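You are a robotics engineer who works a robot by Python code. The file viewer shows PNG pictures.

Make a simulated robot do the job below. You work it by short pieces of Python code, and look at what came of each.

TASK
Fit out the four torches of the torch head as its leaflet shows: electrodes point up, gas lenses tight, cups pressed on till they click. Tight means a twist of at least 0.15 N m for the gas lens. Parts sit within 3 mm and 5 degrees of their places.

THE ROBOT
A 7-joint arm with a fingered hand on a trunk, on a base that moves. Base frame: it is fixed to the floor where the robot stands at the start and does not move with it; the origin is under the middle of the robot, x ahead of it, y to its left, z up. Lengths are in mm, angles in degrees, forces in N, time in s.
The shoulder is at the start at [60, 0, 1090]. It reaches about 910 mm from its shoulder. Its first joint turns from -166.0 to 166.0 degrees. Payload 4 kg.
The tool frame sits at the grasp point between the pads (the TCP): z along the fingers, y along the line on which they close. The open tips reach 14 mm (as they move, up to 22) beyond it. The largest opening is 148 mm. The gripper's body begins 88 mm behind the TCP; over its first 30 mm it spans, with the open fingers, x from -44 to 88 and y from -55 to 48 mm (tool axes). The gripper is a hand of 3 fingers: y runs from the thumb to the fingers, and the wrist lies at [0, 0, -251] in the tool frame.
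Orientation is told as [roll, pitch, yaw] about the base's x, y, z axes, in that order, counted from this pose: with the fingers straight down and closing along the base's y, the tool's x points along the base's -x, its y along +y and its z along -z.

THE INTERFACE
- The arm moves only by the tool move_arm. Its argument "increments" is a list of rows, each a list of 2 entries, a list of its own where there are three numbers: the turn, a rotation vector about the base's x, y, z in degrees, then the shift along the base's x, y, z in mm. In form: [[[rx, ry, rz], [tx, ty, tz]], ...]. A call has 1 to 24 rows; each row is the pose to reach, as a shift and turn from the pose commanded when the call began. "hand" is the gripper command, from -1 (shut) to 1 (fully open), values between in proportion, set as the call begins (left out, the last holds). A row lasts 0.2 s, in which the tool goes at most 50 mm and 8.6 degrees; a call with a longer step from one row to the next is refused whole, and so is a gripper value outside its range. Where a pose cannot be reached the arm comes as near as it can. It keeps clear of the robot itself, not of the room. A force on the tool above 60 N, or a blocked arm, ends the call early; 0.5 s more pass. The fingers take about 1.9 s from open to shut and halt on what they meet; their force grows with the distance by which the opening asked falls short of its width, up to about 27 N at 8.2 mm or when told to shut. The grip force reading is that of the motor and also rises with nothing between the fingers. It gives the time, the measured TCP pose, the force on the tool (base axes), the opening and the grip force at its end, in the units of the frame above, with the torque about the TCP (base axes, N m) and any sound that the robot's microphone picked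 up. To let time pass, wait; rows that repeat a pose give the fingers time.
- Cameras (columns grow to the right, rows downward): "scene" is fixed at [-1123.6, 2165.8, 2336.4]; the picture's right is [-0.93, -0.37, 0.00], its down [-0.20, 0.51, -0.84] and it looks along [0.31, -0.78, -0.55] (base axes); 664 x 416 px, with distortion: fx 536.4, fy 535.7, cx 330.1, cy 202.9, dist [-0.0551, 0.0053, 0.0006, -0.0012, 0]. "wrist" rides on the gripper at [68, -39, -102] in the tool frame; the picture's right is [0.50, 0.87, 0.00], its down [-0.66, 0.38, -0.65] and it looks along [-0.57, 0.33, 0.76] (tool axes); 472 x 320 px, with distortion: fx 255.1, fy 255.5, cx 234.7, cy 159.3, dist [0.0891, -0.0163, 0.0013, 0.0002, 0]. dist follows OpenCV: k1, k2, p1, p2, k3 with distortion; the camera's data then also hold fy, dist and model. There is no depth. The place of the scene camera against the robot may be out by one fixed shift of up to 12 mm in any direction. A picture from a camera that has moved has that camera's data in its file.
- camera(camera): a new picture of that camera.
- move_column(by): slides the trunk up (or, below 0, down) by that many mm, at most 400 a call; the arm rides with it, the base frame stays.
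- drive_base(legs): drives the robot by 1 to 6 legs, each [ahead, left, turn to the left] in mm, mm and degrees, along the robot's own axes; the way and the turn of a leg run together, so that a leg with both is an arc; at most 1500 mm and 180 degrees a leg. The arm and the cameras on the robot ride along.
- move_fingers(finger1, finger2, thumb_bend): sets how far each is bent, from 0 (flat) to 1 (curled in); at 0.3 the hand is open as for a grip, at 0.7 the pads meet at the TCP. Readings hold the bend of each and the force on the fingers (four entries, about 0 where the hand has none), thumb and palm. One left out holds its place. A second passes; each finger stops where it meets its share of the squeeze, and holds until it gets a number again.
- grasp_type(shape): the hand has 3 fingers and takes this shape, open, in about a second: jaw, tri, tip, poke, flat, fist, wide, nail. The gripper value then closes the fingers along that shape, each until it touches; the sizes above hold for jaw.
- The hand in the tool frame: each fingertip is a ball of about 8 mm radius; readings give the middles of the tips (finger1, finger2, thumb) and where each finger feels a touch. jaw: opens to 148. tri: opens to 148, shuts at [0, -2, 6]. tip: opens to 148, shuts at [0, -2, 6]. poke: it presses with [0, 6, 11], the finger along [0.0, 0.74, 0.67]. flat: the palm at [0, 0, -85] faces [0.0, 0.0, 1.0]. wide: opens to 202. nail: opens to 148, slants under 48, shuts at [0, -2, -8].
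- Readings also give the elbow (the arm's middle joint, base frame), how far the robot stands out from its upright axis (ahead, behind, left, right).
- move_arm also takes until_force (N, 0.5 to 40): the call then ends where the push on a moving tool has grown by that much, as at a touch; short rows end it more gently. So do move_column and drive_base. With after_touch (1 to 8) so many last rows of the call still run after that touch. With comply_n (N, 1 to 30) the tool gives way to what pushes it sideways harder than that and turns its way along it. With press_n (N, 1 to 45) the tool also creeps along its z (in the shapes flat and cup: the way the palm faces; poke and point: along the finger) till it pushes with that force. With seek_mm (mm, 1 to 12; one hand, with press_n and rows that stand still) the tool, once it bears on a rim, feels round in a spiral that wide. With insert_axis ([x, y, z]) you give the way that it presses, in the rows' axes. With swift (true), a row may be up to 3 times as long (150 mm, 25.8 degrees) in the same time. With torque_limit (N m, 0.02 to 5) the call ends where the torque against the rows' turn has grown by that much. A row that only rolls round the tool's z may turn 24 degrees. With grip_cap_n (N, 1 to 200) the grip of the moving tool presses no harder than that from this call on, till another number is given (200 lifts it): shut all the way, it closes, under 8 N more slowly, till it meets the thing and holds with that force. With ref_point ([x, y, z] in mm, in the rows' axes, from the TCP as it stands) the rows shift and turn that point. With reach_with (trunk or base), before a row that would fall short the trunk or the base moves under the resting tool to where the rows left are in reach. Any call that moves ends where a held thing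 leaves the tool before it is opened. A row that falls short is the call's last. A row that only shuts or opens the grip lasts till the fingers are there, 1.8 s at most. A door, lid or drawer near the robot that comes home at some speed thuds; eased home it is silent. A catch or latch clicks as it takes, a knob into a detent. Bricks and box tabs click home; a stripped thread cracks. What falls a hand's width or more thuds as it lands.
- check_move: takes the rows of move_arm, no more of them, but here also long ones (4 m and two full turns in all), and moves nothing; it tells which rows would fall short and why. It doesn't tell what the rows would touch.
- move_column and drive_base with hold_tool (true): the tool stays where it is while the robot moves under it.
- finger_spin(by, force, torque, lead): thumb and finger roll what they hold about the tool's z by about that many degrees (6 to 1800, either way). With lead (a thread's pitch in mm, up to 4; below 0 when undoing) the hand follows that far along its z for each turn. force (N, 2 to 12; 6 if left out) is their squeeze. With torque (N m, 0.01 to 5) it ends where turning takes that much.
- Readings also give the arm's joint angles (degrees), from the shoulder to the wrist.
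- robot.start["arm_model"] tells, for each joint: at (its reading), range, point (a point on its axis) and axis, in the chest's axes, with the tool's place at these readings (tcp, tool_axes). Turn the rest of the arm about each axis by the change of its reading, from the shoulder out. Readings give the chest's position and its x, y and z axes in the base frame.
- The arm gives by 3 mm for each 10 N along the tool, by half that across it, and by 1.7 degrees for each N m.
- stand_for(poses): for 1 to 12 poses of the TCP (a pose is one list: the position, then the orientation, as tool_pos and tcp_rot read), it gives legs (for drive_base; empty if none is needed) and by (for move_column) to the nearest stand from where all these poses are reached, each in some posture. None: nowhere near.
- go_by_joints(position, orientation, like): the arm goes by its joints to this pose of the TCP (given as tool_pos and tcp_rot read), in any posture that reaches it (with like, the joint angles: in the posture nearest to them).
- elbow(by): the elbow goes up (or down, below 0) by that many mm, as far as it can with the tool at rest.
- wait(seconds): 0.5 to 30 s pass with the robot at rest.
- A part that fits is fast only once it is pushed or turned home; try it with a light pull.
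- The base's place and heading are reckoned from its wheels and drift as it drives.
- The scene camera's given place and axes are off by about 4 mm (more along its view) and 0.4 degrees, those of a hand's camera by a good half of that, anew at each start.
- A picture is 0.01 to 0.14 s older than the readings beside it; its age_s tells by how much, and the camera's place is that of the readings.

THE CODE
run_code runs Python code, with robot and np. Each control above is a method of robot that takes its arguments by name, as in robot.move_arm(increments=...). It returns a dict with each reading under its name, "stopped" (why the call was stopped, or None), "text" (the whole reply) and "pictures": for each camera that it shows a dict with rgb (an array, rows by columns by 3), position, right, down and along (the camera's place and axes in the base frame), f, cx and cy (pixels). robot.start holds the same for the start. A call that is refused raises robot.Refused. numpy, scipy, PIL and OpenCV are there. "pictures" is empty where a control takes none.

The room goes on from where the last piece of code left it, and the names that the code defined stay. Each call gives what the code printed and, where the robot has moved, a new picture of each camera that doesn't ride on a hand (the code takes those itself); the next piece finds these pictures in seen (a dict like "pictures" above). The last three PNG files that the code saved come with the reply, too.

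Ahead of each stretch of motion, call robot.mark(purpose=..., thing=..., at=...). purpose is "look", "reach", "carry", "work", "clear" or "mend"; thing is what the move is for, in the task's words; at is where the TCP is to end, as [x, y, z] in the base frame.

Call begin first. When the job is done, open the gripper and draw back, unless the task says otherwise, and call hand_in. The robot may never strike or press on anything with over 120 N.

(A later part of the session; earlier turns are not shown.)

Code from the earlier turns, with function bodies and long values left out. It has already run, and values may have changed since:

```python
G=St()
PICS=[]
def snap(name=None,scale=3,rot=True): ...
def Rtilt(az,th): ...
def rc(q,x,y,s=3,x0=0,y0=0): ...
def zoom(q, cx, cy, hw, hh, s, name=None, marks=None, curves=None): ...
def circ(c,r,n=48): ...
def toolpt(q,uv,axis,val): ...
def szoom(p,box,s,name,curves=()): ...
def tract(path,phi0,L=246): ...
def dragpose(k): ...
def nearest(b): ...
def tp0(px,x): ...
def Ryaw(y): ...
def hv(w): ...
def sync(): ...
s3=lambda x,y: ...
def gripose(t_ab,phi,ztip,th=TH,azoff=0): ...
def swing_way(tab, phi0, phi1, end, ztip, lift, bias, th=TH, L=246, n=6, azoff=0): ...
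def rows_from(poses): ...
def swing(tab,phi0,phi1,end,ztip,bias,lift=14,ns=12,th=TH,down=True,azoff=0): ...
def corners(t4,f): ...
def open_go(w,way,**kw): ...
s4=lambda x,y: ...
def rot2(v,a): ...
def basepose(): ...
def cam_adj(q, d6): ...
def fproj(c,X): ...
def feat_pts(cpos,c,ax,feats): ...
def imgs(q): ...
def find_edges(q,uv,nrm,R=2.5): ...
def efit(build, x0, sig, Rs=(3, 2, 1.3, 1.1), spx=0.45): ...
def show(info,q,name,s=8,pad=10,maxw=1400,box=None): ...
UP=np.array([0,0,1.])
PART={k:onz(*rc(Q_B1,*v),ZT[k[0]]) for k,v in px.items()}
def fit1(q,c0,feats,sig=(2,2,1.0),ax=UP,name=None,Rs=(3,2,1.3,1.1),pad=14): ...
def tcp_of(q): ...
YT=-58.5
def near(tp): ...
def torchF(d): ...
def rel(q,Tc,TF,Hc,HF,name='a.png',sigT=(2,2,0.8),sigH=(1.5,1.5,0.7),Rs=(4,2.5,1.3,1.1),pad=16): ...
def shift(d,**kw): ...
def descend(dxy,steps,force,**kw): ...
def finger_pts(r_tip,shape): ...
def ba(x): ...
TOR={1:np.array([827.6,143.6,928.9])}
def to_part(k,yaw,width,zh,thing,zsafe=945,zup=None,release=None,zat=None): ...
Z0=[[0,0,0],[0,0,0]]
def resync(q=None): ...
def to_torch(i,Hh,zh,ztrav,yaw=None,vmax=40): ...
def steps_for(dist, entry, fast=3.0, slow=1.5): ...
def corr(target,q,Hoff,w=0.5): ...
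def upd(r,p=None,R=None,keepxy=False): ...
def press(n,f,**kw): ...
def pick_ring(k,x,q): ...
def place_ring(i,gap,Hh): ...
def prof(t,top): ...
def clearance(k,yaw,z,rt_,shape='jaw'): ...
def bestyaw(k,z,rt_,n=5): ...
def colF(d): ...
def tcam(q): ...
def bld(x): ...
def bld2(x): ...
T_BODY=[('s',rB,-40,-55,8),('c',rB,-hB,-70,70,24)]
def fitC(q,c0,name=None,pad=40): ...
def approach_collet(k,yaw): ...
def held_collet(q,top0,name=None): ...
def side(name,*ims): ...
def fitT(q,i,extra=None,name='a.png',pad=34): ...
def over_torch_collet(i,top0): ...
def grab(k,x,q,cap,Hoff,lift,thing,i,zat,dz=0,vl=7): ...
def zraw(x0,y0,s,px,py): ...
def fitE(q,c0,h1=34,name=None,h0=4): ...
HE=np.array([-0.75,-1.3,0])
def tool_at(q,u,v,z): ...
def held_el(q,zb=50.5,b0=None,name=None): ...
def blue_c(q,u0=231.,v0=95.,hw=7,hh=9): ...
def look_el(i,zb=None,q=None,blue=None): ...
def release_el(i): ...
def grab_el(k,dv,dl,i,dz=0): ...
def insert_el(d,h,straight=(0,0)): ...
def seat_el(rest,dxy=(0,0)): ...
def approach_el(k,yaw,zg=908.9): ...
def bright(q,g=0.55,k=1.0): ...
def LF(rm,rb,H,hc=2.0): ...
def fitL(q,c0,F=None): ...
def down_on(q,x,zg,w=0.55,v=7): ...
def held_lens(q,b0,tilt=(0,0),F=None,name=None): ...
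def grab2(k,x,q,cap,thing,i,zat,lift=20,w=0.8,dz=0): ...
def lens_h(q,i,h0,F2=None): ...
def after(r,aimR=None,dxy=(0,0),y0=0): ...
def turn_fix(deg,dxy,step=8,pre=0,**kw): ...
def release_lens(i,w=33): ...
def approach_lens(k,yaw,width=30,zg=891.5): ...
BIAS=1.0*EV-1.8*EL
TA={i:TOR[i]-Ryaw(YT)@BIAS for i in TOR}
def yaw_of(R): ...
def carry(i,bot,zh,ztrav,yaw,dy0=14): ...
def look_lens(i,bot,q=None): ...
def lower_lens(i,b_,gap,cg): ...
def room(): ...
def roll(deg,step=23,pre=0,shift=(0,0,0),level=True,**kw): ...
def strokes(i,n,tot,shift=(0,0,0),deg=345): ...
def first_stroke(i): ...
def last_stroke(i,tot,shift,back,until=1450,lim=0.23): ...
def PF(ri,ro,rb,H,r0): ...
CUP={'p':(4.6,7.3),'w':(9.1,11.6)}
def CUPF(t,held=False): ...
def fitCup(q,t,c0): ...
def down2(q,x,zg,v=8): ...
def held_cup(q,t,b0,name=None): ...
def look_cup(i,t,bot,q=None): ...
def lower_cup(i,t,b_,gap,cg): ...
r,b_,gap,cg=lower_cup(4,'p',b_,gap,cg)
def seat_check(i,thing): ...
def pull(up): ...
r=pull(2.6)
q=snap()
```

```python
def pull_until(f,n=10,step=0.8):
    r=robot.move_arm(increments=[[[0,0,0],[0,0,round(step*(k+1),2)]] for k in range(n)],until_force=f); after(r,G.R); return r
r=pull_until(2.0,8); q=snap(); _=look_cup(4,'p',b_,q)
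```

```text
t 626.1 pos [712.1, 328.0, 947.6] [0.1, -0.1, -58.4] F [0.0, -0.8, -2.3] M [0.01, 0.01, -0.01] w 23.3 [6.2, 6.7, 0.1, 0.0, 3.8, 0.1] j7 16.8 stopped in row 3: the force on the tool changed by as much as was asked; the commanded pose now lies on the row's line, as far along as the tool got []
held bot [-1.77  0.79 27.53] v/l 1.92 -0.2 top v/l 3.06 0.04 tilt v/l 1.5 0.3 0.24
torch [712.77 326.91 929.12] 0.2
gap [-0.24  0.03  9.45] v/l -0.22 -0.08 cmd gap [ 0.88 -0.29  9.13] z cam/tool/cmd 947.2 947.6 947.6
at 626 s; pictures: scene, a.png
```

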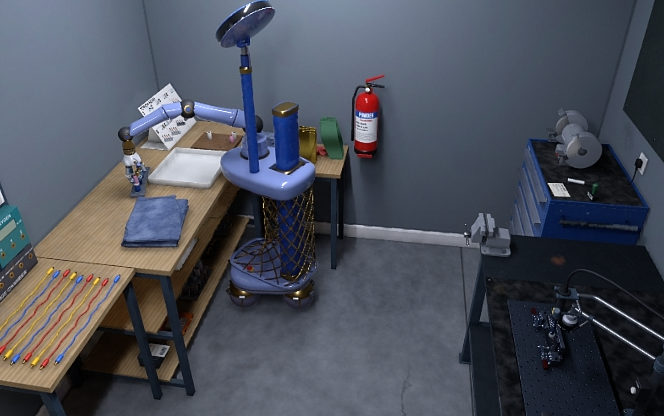

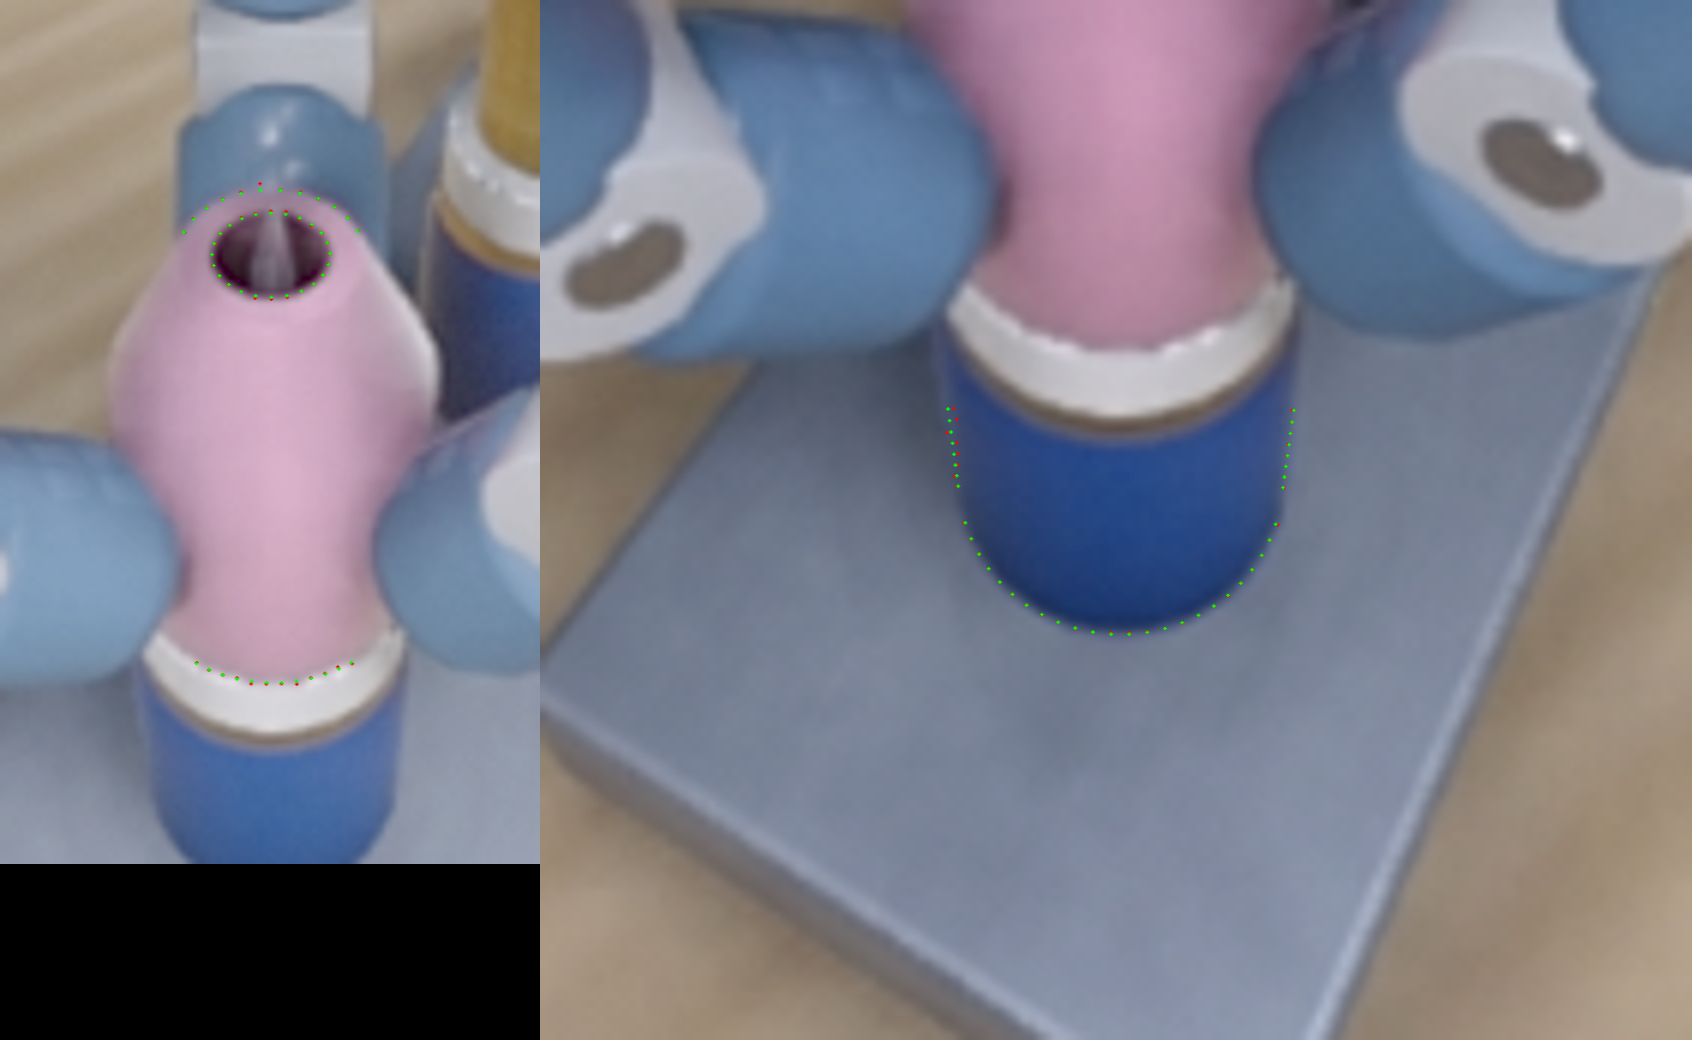

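```python
def release_cup(thing,w=40):
    robot.mark(purpose='clear',thing=thing,at=[round(G.p[0]),round(G.p[1]),1000])
    r=robot.move_arm(increments=[Z0],hand=hv(w)); upd(r); G.R=Ryaw(yaw_of(G.mR)); print(r['contact_force'],[l for l in r['text'].split('\n') if 'heard' in l])
    q=snap(); zoom(bright(q,.7),233,130,45,70,7,'b.png')
def approach_cup(k,yaw,thing):
    q=to_part(k,yaw,40,934,thing,zsafe=960,zup=1001,zat=896)
    x,a1=fitCup(q,k[0],PART[k]); q=down2(q,x,895.3); x,a2=fitCup(q,k[0],x); side('a.png',a1,a2); print(G.p,G.mp,tcp_of(q)[0]); return q,x
release_cup('pink cup')
q,x=approach_cup('w1',-70,'white cup')
```

```text
[-0.2, 0.7, -0.2] []
{'time': 631.7, 'stopped': None, 'tool_pos': [702.9, -347.3, 933.8], 'tcp_rot': [-0.3, 0.2, -70.1], 'contact_force': [-0.8, -0.2, -0.5], 'moment': [-0.01, 0.02, -0.01], 'grip_width': 41.5, 'finger_force': 0.0}
    joints allow a turn about the tool's z of: [250.0, -160.0]
cup [ 700.55 -347.31  870.54] 0.37 48.3 view/lat off -0.72 0.06 z 64.6
[ -0.69   1.33 -38.7 ]
{'time': 633.9, 'stopped': None, 'tool_pos': [702.8, -349.9, 895.6], 'tcp_rot': [-0.2, 0.2, -70.1], 'contact_force': [-0.1, -1.0, 0.0], 'moment': [0.0, 0.0, 0.02], 'grip_width': 41.5, 'finger_force': 0.1}
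    joints allow a turn about the tool's z of: [260.0, -160.0]
cup [ 701.77 -346.83  870.64] 0.31 49.6 view/lat off -0.66 2.1 z 25.6
[ 701.31 -346.5   895.3 ] [ 702.8 -349.9  895.6] [ 701.94 -347.75  896.2 ]
at 634 s; pictures: scene, b.png, a.png
```

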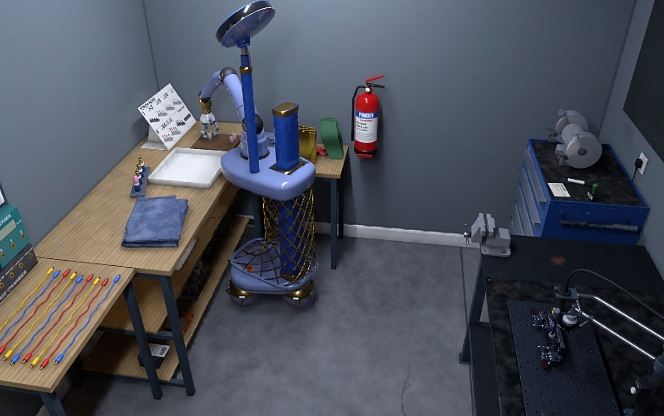

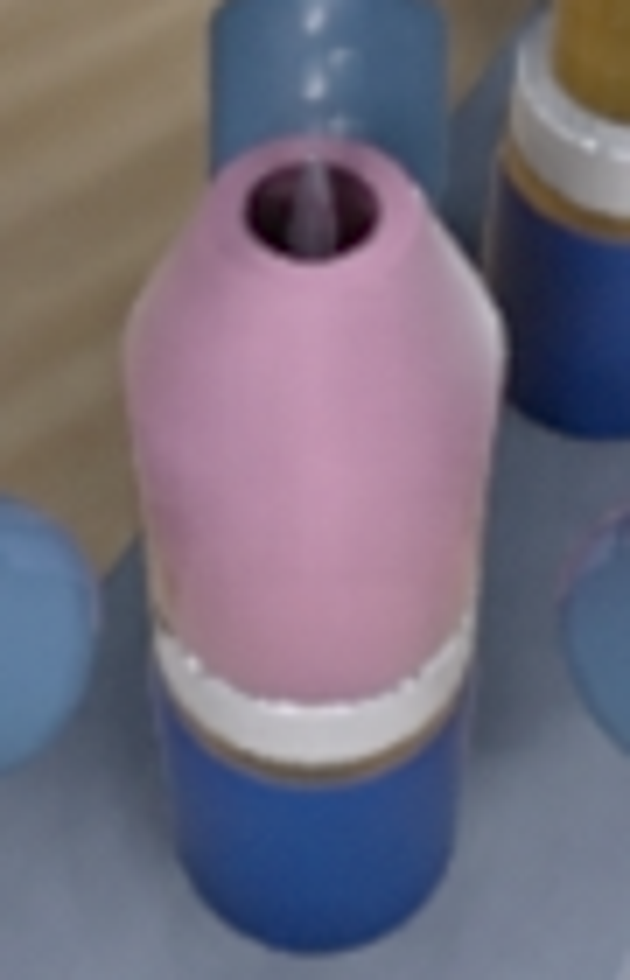

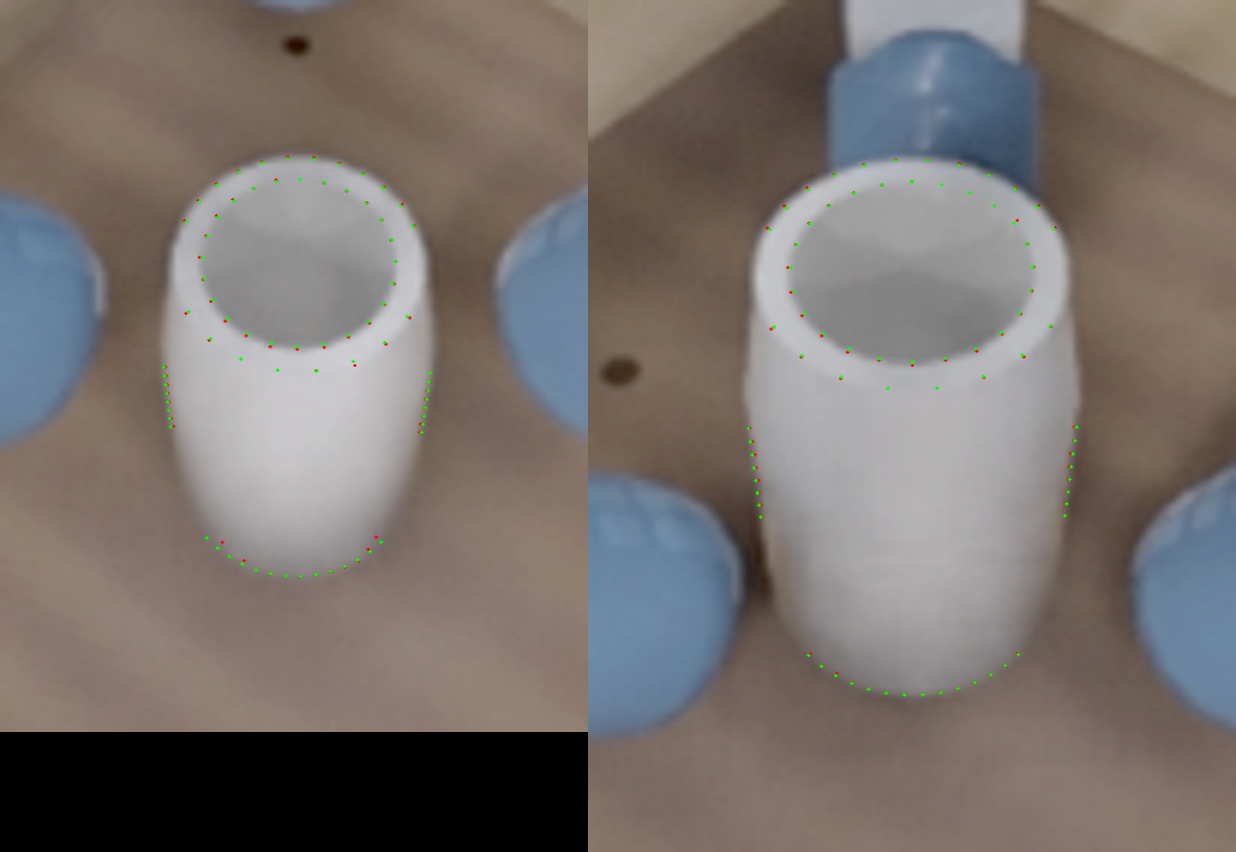

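```python
CUP['w']=(9.25,11.8)
x,a2=fitCup(q,'w',x)
def take_cup(k,x,q,thing,i,dz=0):
    q,zb=grab2(k,x,q,7.5,thing,i,946,dz=dz); print(zb)
    bot,top,a1=held_cup(q,k[0],np.r_[HE[:2],zb+0.5],name='b.png'); bot[2]=zb+0.5
    assert G.last['grip_width']>18
    q=carry(i,bot,968+bot[2]+7,1010,YT,dy0=3)
    return look_cup(i,k[0],bot,q)
q,b_,gap,cg,Tn=take_cup('w1',x,q,'white cup',3)
```

```text
cup [ 701.97 -346.97  870.28] 0.19 59.2 view/lat off -0.41 2.12 z 25.9
{'time': 635.0, 'stopped': None, 'tool_pos': [703.2, -348.3, 895.2], 'tcp_rot': [-0.2, 0.2, -70.1], 'contact_force': [0.4, 0.0, -0.2], 'moment': [-0.02, 0.03, 0.0], 'grip_width': 23.8, 'finger_force': 5.4}
    mean force: [-0.29, 0.07, 0.41]
    touch: [[11.9, 6.2, 5.5], [-11.4, 5.8, 6.0], [1.1, -13.7, 6.8]]
    joints allow a turn about the tool's z of: [260.0, -160.0]
[1.0, 1.7, 0.0, 0.1, 0.9, 0.0] [[17.8, 10.4, 6.4], [-16.7, 11.2, 5.7], [-0.2, -20.8, 5.9]]
[-0.2, 0.3, -1.9] 24.9 [4.7, 3.7, 0.1, 0.1, 4.5, 0.0] None
26.472892119641983
held bot [-0.82 -1.74 26.03] v/l -0.17 -1.92 top v/l -0.88 -1.51 tilt v/l -1.0 0.6 0.33
{'time': 640.6, 'stopped': None, 'tool_pos': [754.1, 268.0, 999.3], 'tcp_rot': [0.4, 0.2, -58.6], 'contact_force': [-1.0, 0.3, -0.9], 'moment': [0.02, -0.02, 0.01], 'grip_width': 24.5, 'finger_force': 8.0}
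    touch: [[11.6, 4.8, 4.3], [-11.4, 5.3, 4.9], [1.3, -14.1, 5.4]]
    joints allow a turn about the tool's z of: [180.0, -190.0]
[7.3, 5.4, 0.0, 0.0, 7.0, 0.0]
held bot [-0.64 -1.73 25.94] v/l -0.32 -1.82 top v/l -0.29 -2.05 tilt v/l 0.0 -0.3 0.3
torch [751.37 265.13 929.46] 0.23
gap [ -0.68  -1.12 -45.51] v/l -0.01 -1.61 cmd gap [  0.08  -0.16 -46.84] z cam/tool/cmd 1000.9 999.3 1001.972892119642
at 641 s; pictures: scene, b.png, a.png
```

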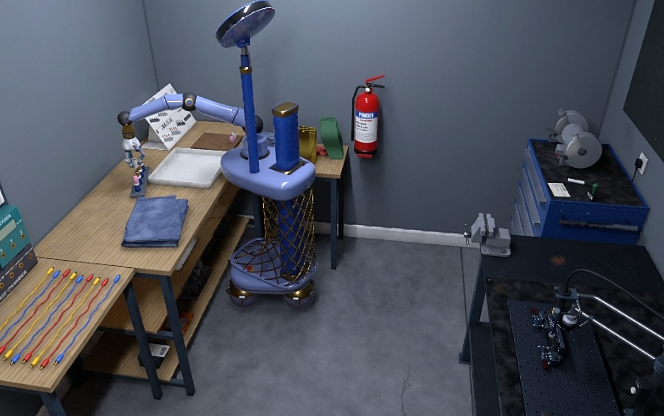

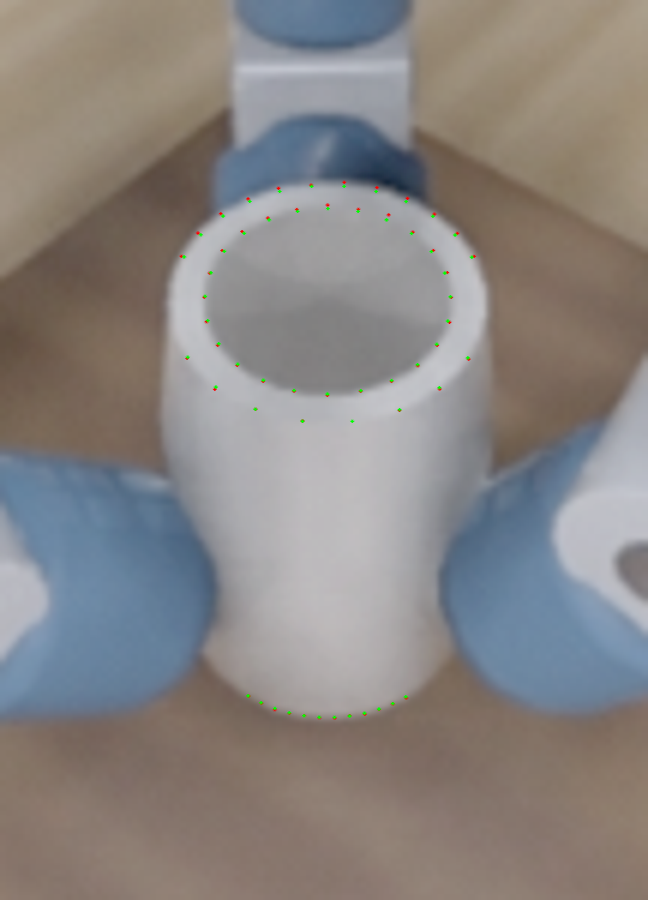

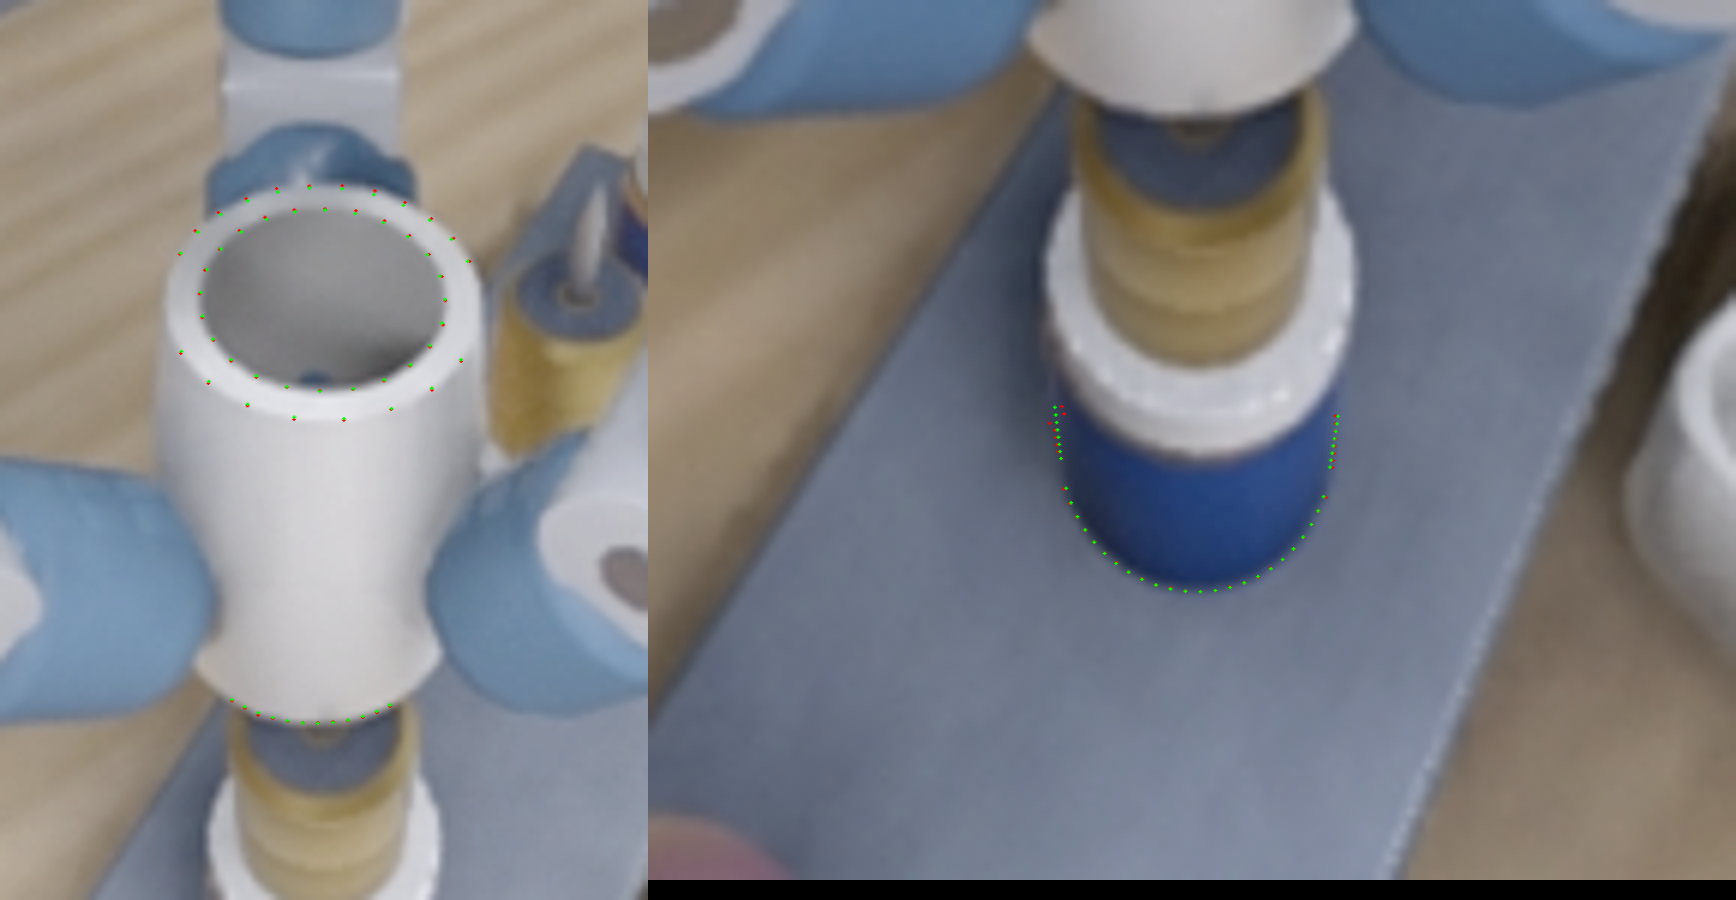

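```python
def lower_cup(i,t,b_,gap,cg,thing):
    d=0.55*gap+0.45*cg; h=-gap[2]-22.5
    n=int(np.ceil((h-3.5)/4.5)); r=descend(d[:2],[2]+[(h-3.5)/n]*n+[1.5],2.5)
    q,b_,gap,cg,Tn=look_cup(i,t,b_)
    if r['stopped'] or np.linalg.norm(gap[:2])>2.2: return r,b_,gap,cg,False
    return press_cup(i,t,b_,gap,thing)
def press_cup(i,t,b_,gap,thing):
    robot.mark(purpose='work',thing=thing,at=[round(TA[i][0]),round(TA[i][1]),946])
    h=-gap[2]+9.7
    r=descend(0.75*gap[:2],[1.0,1.6,1.8,2.2]+[(h-6.6-4.5)/6]*6+[2.2,1.8]+[1.4]*8,6.5)
    q,b_,gap,cg,Tn=look_cup(i,t,b_)
    ok=bool(r['stopped']) and 'snap' in r['text'] and gap[2]>8.3
    if ok:
        r=pull_until(3.0+max(0,r['contact_force'][2])*0.7,10,0.9); q,b_,gap,cg,Tn=look_cup(i,t,b_)
        ok=bool(r['stopped']) and gap[2]>8 and 'heard' not in r['text']
    print('ok',ok); return r,b_,gap,cg,ok
r,b_,gap,cg,ok=lower_cup(3,'w',b_,gap,cg,'white cup')
```

```text
{'time': 642.5, 'stopped': None, 'tool_pos': [755.3, 267.5, 980.6], 'tcp_rot': [0.2, -0.2, -58.5], 'contact_force': [0.6, -0.5, 0.0], 'moment': [0.02, 0.01, 0.01], 'grip_width': 24.5, 'finger_force': 7.6}
    touch: [[12.3, 5.1, 5.3], [-11.0, 5.6, 5.3], [0.9, -13.9, 3.9]]
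    joints allow a turn about the tool's z of: [180.0, -190.0]
held bot [-0.74 -1.7  25.96] v/l -0.21 -1.84 top v/l -0.37 -2.03 tilt v/l -0.2 -0.3 0.28
torch [751.16 265.03 929.09] 0.22
gap [ -1.44  -0.33 -24.68] v/l -1.21 -1.02 cmd gap [  0.34   0.6  -23.8 ] z cam/tool/cmd 979.7 980.6 978.961749757387
{'time': 645.9, 'stopped': "stopped in row 15: the force on the tool changed by as much as was asked; the commanded pose now lies on the row's line, as far along as the tool got", 'tool_pos': [752.6, 266.8, 944.7], 'tcp_rot': [0.2, -0.1, -58.5], 'contact_force': [1.3, -0.5, 2.3], 'moment': [0.03, -0.01, 0.0], 'grip_width': 24.1, 'finger_force': 7.8}
    touch: [[12.3, 5.5, 6.2], [-11.2, 5.9, 4.8], [1.6, -14.2, 4.9]]
    joints allow a turn about the tool's z of: [180.0, -190.0]
    heard: snap
    stopped in row 15: the force on the tool changed by as much as was asked; the commanded pose now lies on the row's line, as far along as the tool got
held bot [-1.06 -2.16 25.98] v/l -0.17 -2.4 top v/l 0.94 -1.64 tilt v/l 1.5 1.0 0.42
torch [751.22 264.45 929.3 ] 0.25
gap [0.66 0.14 8.39] v/l 0.54 0.46 cmd gap [ 1.65  1.37 10.48] z cam/tool/cmd 946.9 944.7 944.7
t 647.6 pos [752.6, 267.2, 945.9] [0.2, -0.1, -58.5] F [1.9, 0.6, -2.8] M [0.0, 0.01, 0.0] w 23.6 [6.8, 5.3, 0.0, 0.0, 5.8, 0.1] j7 10.2 stopped in row 6: the force on the tool changed by as much as was asked; the commanded pose now lies on the row's line, as far along as the tool got []
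held bot [-0.71 -1.78 26.22] v/l -0.27 -1.9 top v/l 0.61 -1.16 tilt v/l 1.2 1.0 0.26
torch [751.2  265.3  929.26] 0.25
gap [ 0.86 -0.2   7.43] v/l 0.89 0.24 cmd gap [1.4  0.86 9.53] z cam/tool/cmd 948.0 945.9 945.9
ok False
at 648 s; pictures: scene, a.png
```

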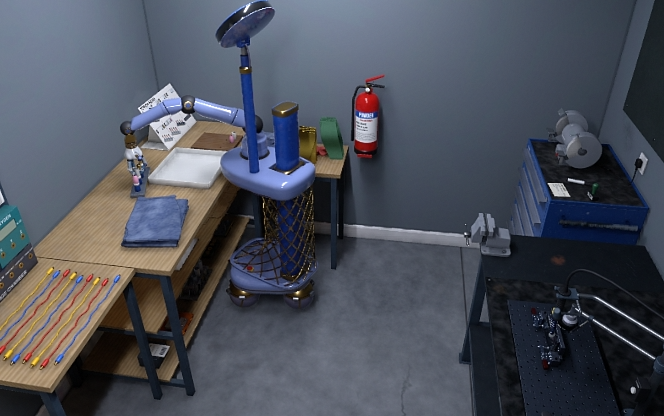

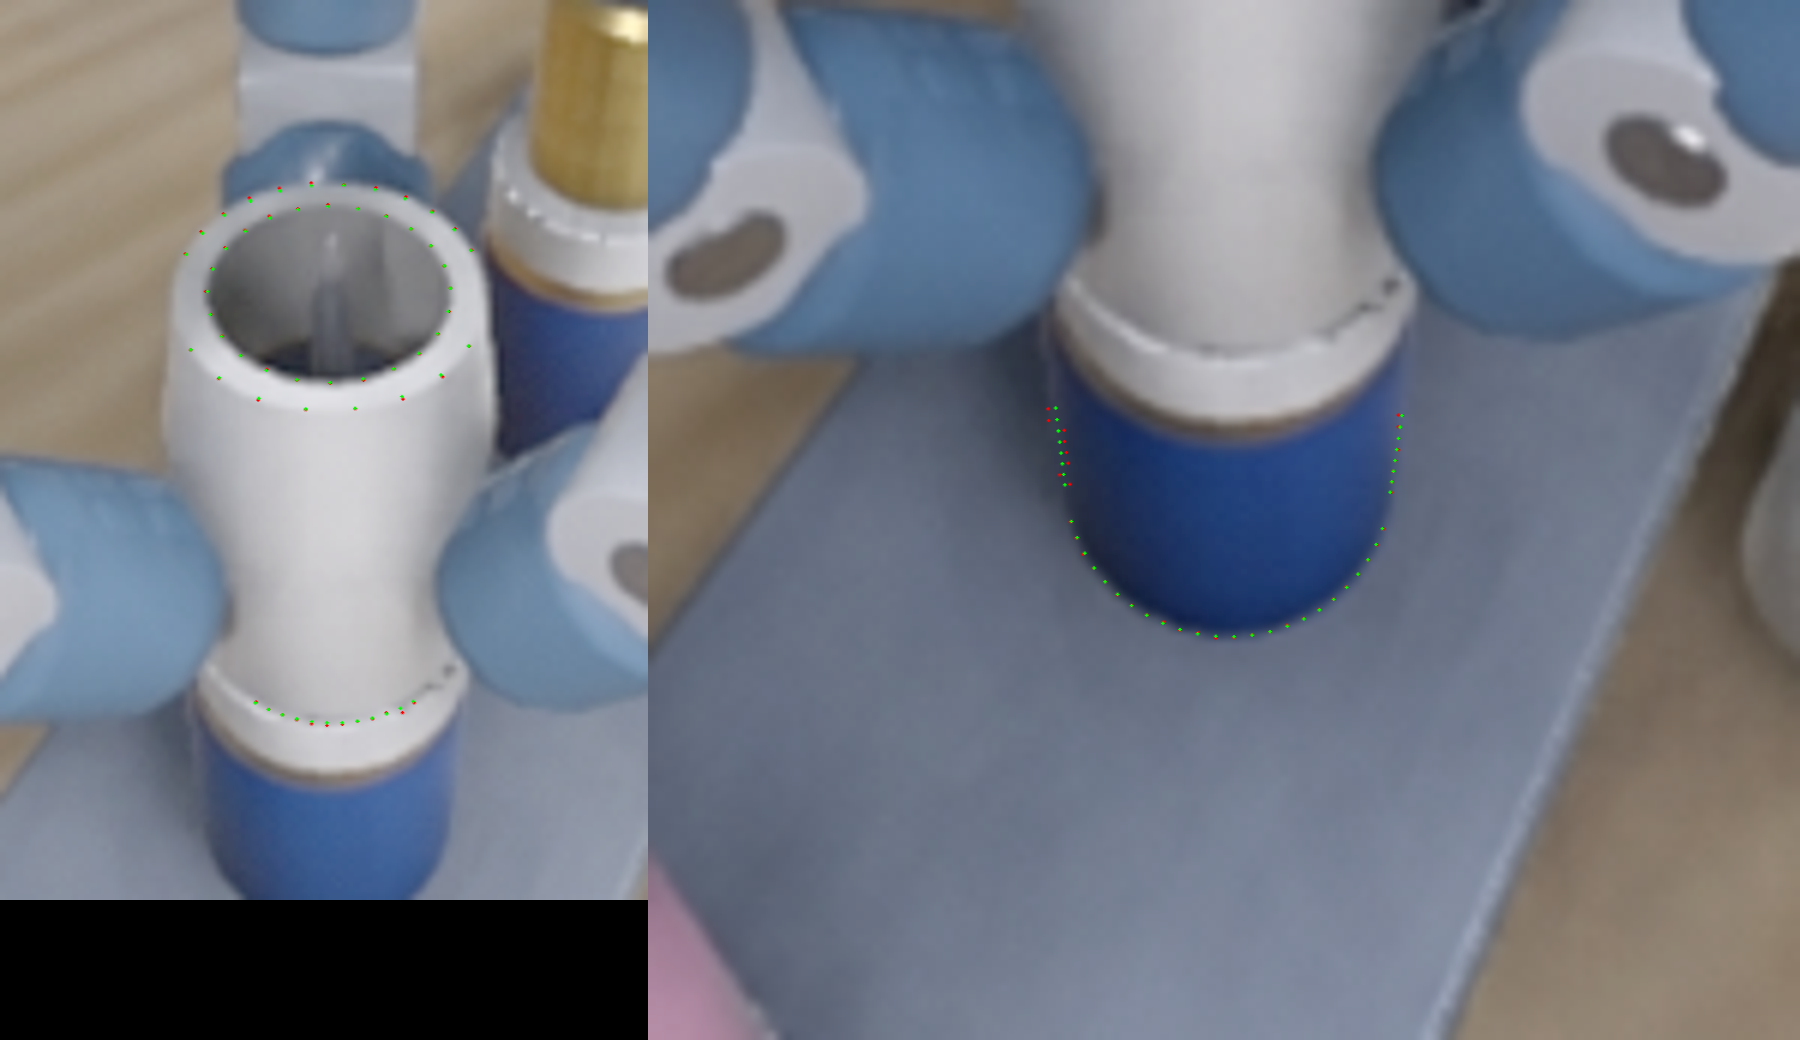

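```python
def cup_h(q,i,t,h0=-9.5):
    qb=bright(q,0.7); TOR0=TOR[i].copy(); TOR[i]=TA[i]+tcp_of(q)[1]@BIAS; Tn=fitT(qb,i,extra=[],name=None); TOR[i]=TOR0
    FL=CUPF(t,True)[:-1]
    def b(x): return [(qb,qb,np.r_[x[:2],x[2]],UP,T_BODY),(qb,qb,np.r_[x[:2],x[2]+x[3]],UP,FL)]
    x,_,_=efit(b,np.r_[Tn,h0],(1,1,.6,2),Rs=(3,2))
    x,sd_,inf=efit(b,x,(1,1,.6,2),Rs=(1.5,1.2)); print('cup bottom rel stud top',round(x[3],2),'+-',round(sd_[3],2),x[:3],round(inf['rms'],2)); return x[3]
cup_h(q if False else PICS[-1],3,'w')
qq=[p for p in PICS if abs(p['tp'][0]-712.1)<0.05 and abs(p['tp'][2]-947.6)<0.05][0]; cup_h(qq,4,'p')
release_cup('white cup')
PART['w2'][:2]=[556.4,-400.3]
q,x=approach_cup('w2',-107,'white cup')
```

```text
torch [751.31 265.19 929.06] 0.28
cup bottom rel stud top -7.99 +- 0.34 [751.23 265.68 929.86] 0.38
torch [712.86 326.85 928.99] 0.21
cup bottom rel stud top -8.13 +- 0.36 [712.97 327.   928.93] 0.28
[0.4, 0.2, -0.6] []
{'time': 653.0, 'stopped': None, 'tool_pos': [555.1, -398.0, 932.3], 'tcp_rot': [0.2, 0.0, -106.7], 'contact_force': [0.1, 0.5, 0.8], 'moment': [0.0, -0.02, 0.05], 'grip_width': 41.5, 'finger_force': 0.1}
    joints allow a turn about the tool's z of: [250.0, -190.0]
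cup [ 556.46 -398.93  870.76] 0.23 54.2 view/lat off 3.32 2.82 z 62.4
[  2.25   0.28 -38.7 ]
{'time': 655.0, 'stopped': None, 'tool_pos': [560.1, -399.3, 896.4], 'tcp_rot': [0.2, 0.0, -106.7], 'contact_force': [0.5, 0.3, 0.4], 'moment': [-0.02, -0.03, 0.0], 'grip_width': 41.5, 'finger_force': 0.1}
    joints allow a turn about the tool's z of: [250.0, -190.0]
cup [ 556.33 -398.56  871.8 ] 0.18 54.8 view/lat off 0.04 -1.25 z 26.1
[ 558.65 -400.02  895.3 ] [ 560.1 -399.3  896.4] [ 558.92 -397.83  897.94]
at 655 s; pictures: scene, b.png, a.png
```

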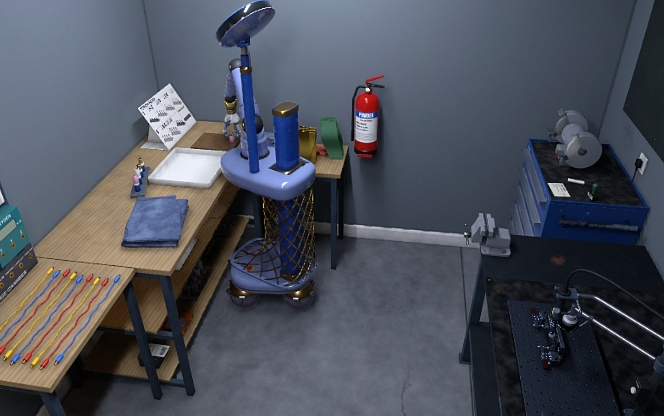

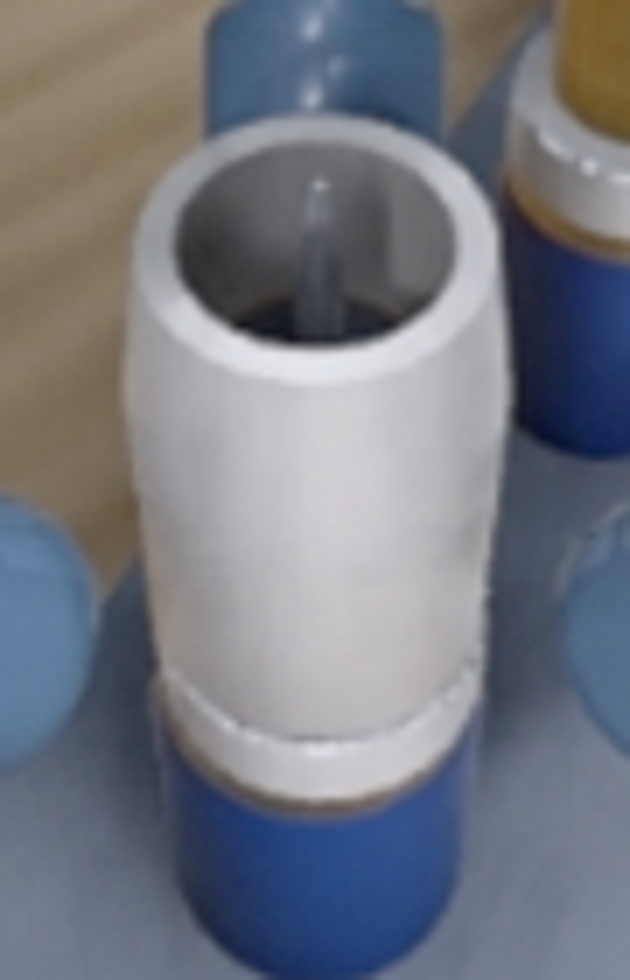

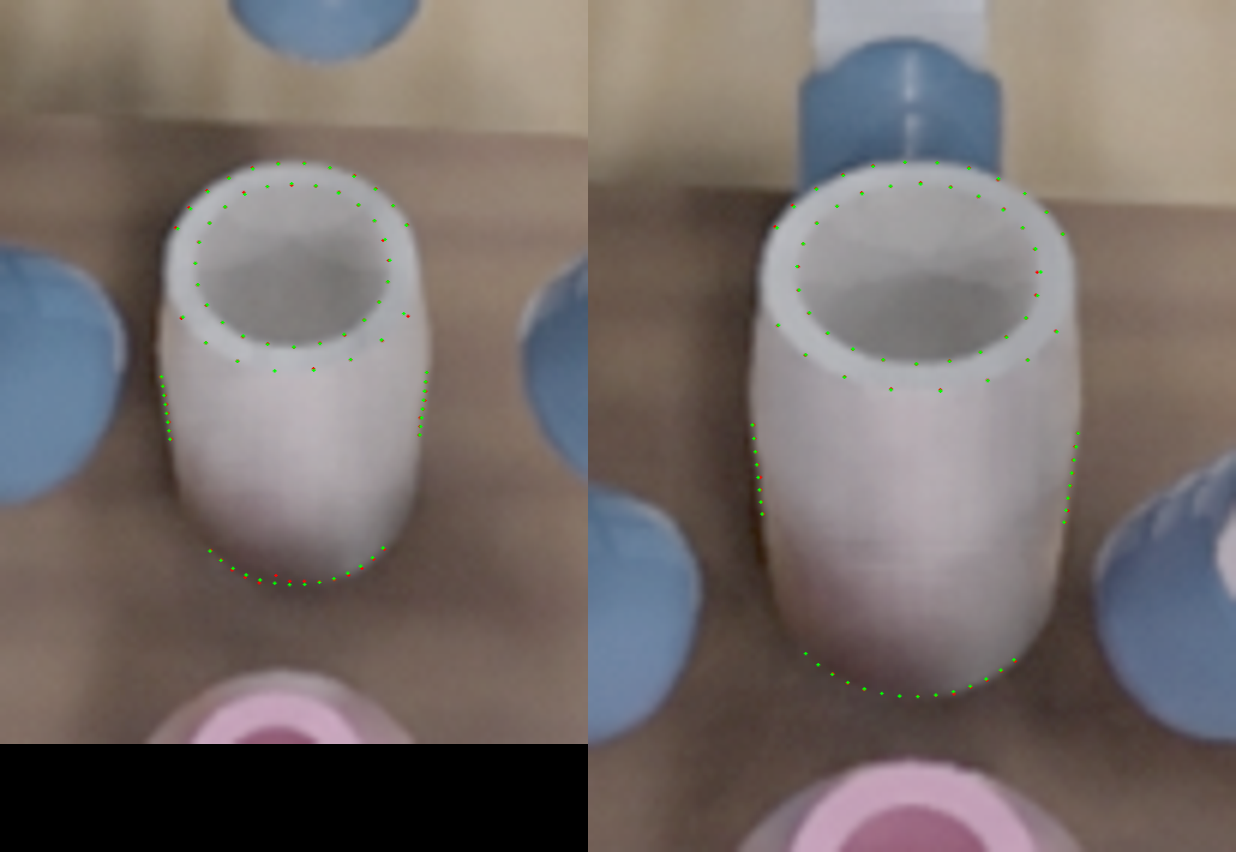

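```python
def press_cup(i,t,b_,gap,thing):
    robot.mark(purpose='work',thing=thing,at=[round(TA[i][0]),round(TA[i][1]),946])
    h=-gap[2]+9.7
    r=descend(0.7*gap[:2],[1.0,1.6,1.8,2.2]+[(h-6.6-4.5)/6]*6+[2.2,1.8]+[1.4]*8,6.5)
    q=snap(); h1=cup_h(q,i,t); zoom(bright(q,.7),233,130,45,70,7,'a.png')
    ok=bool(r['stopped']) and 'snap' in r['text'] and h1<-7.2
    if ok:
        r=pull_until(3.0+max(0,r['contact_force'][2])*0.7,10,0.9); q=snap(); h2=cup_h(q,i,t); zoom(bright(q,.7),233,130,45,70,7,'a.png')
        ok=bool(r['stopped']) and h2<-7.2 and 'heard' not in r['text']
    print('ok',ok); return r,b_,gap,cg,ok
q,b_,gap,cg,Tn=take_cup('w2',x,q,'white cup',2,dz=-0.5)
if np.linalg.norm(gap[:2])<4.5 and gap[2]<-40:
    r,b_,gap,cg,ok=lower_cup(2,'w',b_,gap,cg,'white cup')
```

```text
{'time': 656.5, 'stopped': None, 'tool_pos': [558.1, -399.3, 894.2], 'tcp_rot': [0.2, 0.0, -106.7], 'contact_force': [0.7, 0.0, 1.0], 'moment': [0.01, 0.01, 0.02], 'grip_width': 24.0, 'finger_force': 5.7}
    mean force: [-0.12, 0.25, -0.08]
    touch: [[12.7, 6.6, 4.4], [-11.3, 6.9, 6.0], [-1.6, -13.0, 6.1]]
[4.8, 5.6, 0.0, 0.0, 5.3, 0.0] [[17.7, 9.7, 4.3], [-15.8, 10.0, 5.3], [-0.5, -19.6, 5.6]]
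[0.5, 0.2, -0.5] 23.9 [4.2, 4.7, 0.0, 0.1, 4.6, 0.0] None
25.279784278652187
held bot [ 1.14 -1.25 25.09] v/l -1.61 -0.51 top v/l -0.53 -0.63 tilt v/l 1.5 -0.2 0.18
{'time': 662.0, 'stopped': None, 'tool_pos': [794.7, 206.0, 1003.7], 'tcp_rot': [-0.1, 0.1, -58.4], 'contact_force': [-0.3, 0.3, -0.6], 'moment': [0.03, -0.02, -0.03], 'grip_width': 23.6, 'finger_force': 4.5}
    touch: [[11.8, 6.5, 5.1], [-11.5, 6.1, 6.5], [-1.2, -13.1, 6.4]]
    joints allow a turn about the tool's z of: [180.0, -180.0]
[4.5, 5.2, 0.0, 0.0, 4.1, 0.1]
held bot [ 0.73 -0.77 25.12] v/l -1.02 -0.3 top v/l -0.59 -0.08 tilt v/l 0.6 0.3 0.17
torch [788.89 204.42 929.22] 0.28
gap [ -3.5   -1.5  -49.54] v/l -2.29 -2.92 cmd gap [ -0.62   0.1  -46.46] z cam/tool/cmd 1003.9 1003.7 1000.7797842786522
{'time': 664.1, 'stopped': None, 'tool_pos': [790.0, 203.2, 972.9], 'tcp_rot': [-0.1, 0.1, -58.5], 'contact_force': [0.0, -0.2, -0.3], 'moment': [-0.03, -0.01, 0.04], 'grip_width': 23.6, 'finger_force': 4.6}
    touch: [[12.0, 8.1, 4.6], [-10.6, 7.6, 6.3], [-0.8, -12.2, 6.3]]
    joints allow a turn about the tool's z of: [190.0, -190.0]
held bot [ 0.81 -0.57 25.2 ] v/l -0.99 -0.09 top v/l -0.08 0.23 tilt v/l 1.2 0.4 0.15
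torch [788.78 203.14 929.13] 0.34
gap [  0.15   0.41 -20.04] v/l -0.04 0.46 cmd gap [  1.46   0.71 -19.33] z cam/tool/cmd 974.4 972.9 973.7370572486607
{'time': 667.8, 'stopped': "stopped in row 16: the force on the tool changed by as much as was asked; the commanded pose now lies on the row's line, as far along as the tool got", 'tool_pos': [790.5, 204.1, 944.5], 'tcp_rot': [-0.1, 0.1, -58.5], 'contact_force': [-0.3, 0.8, 2.1], 'moment': [-0.02, -0.01, 0.01], 'grip_width': 24.9, 'finger_force': 7.0}
    touch: [[13.0, 8.6, 5.3], [-10.8, 8.2, 5.3], [-1.3, -12.1, 5.3]]
    joints allow a turn about the tool's z of: [190.0, -190.0]
    heard: snap
    stopped in row 16: the force on the tool changed by as much as was asked; the commanded pose now lies on the row's line, as far along as the tool got
torch [790.02 205.13 929.18] 0.23
cup bottom rel stud top -7.77 +- 0.34 [790.01 205.45 929.65] 0.32
t 669.5 pos [791.1, 203.2, 946.3] [-0.1, 0.1, -58.5] F [-1.3, 1.5, -1.3] M [0.0, -0.05, -0.02] w 23.2 [6.5, 6.8, 0.0, 0.0, 5.0, 0.1] j7 2.4 stopped in row 6: the force on the tool changed by as much as was asked; the commanded pose now lies on the row's line, as far along as the tool got []
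torch [788.67 204.12 928.71] 0.25
cup bottom rel stud top -8.22 +- 0.33 [788.72 204.25 928.74] 0.25
ok True
at 670 s; pictures: scene, b.png, a.png
```

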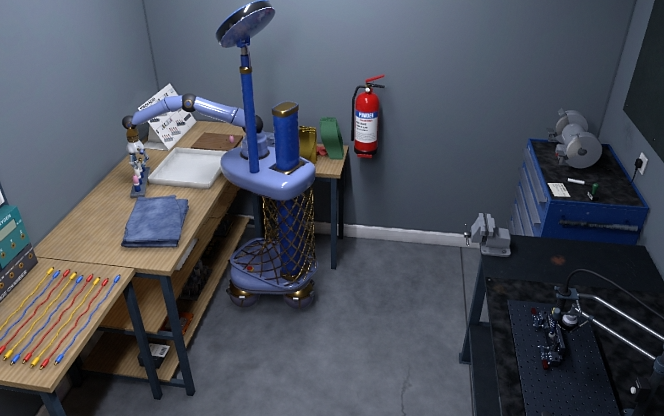

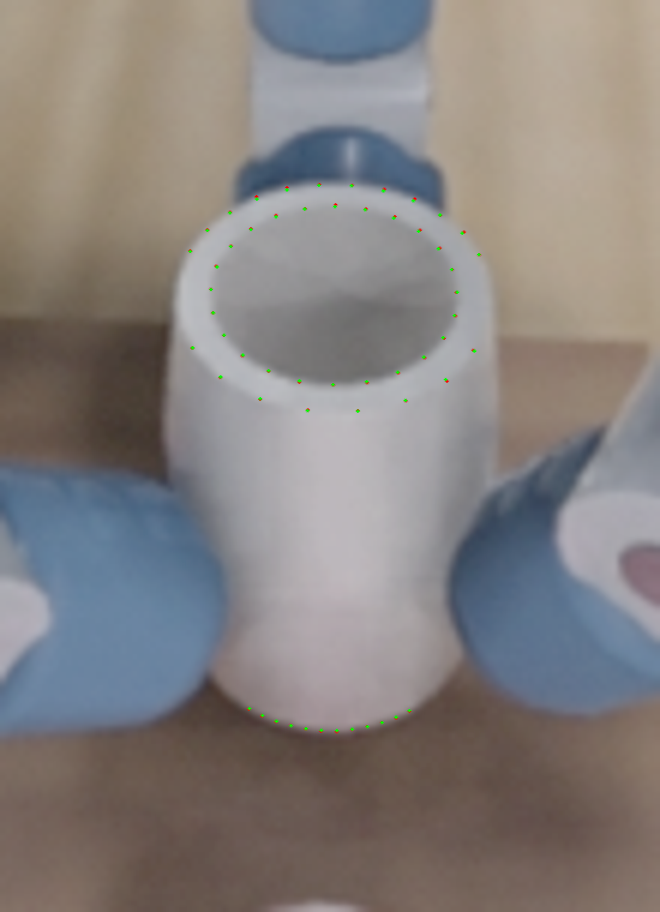

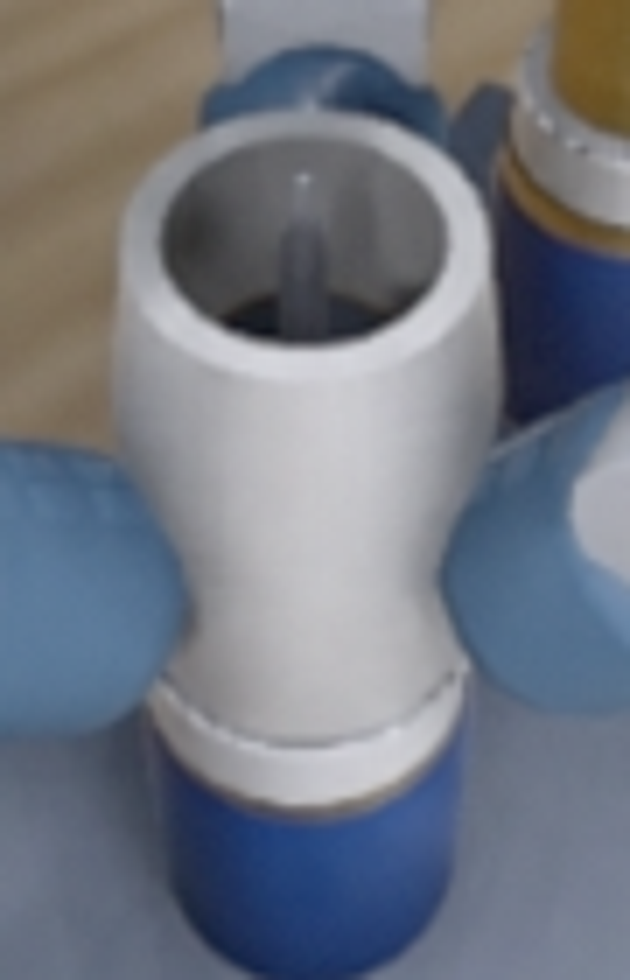

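```python
release_cup('white cup')
PART['p2'][:2]=[546.3,-353.8]
q,x=approach_cup('p2',-85,'pink cup')
```

```text
[0.3, -0.7, 0.3] []
{'time': 674.6, 'stopped': None, 'tool_pos': [547.4, -355.7, 933.4], 'tcp_rot': [0.2, 0.3, -85.1], 'contact_force': [0.6, -0.5, -1.2], 'moment': [0.01, 0.0, 0.03], 'grip_width': 40.6, 'finger_force': 0.1}
    joints allow a turn about the tool's z of: [270.0, -180.0]
cup [ 545.82 -353.85  869.02] 0.35 49.8 view/lat off 0.22 2.22 z 65.4
[  0.91   1.25 -38.7 ]
{'time': 676.6, 'stopped': None, 'tool_pos': [544.4, -350.9, 893.7], 'tcp_rot': [0.2, 0.3, -85.1], 'contact_force': [0.0, -0.2, 0.0], 'moment': [0.02, 0.02, -0.02], 'grip_width': 40.6, 'finger_force': 0.1}
    joints allow a turn about the tool's z of: [270.0, -180.0]
cup [ 545.46 -353.31  870.34] 0.21 54.6 view/lat off 4.6 1.66 z 25.7
[ 547.21 -352.55  895.3 ] [ 544.4 -350.9  893.7] [ 542.68 -349.7   896.06]
at 677 s; pictures: scene, b.png, a.png
```

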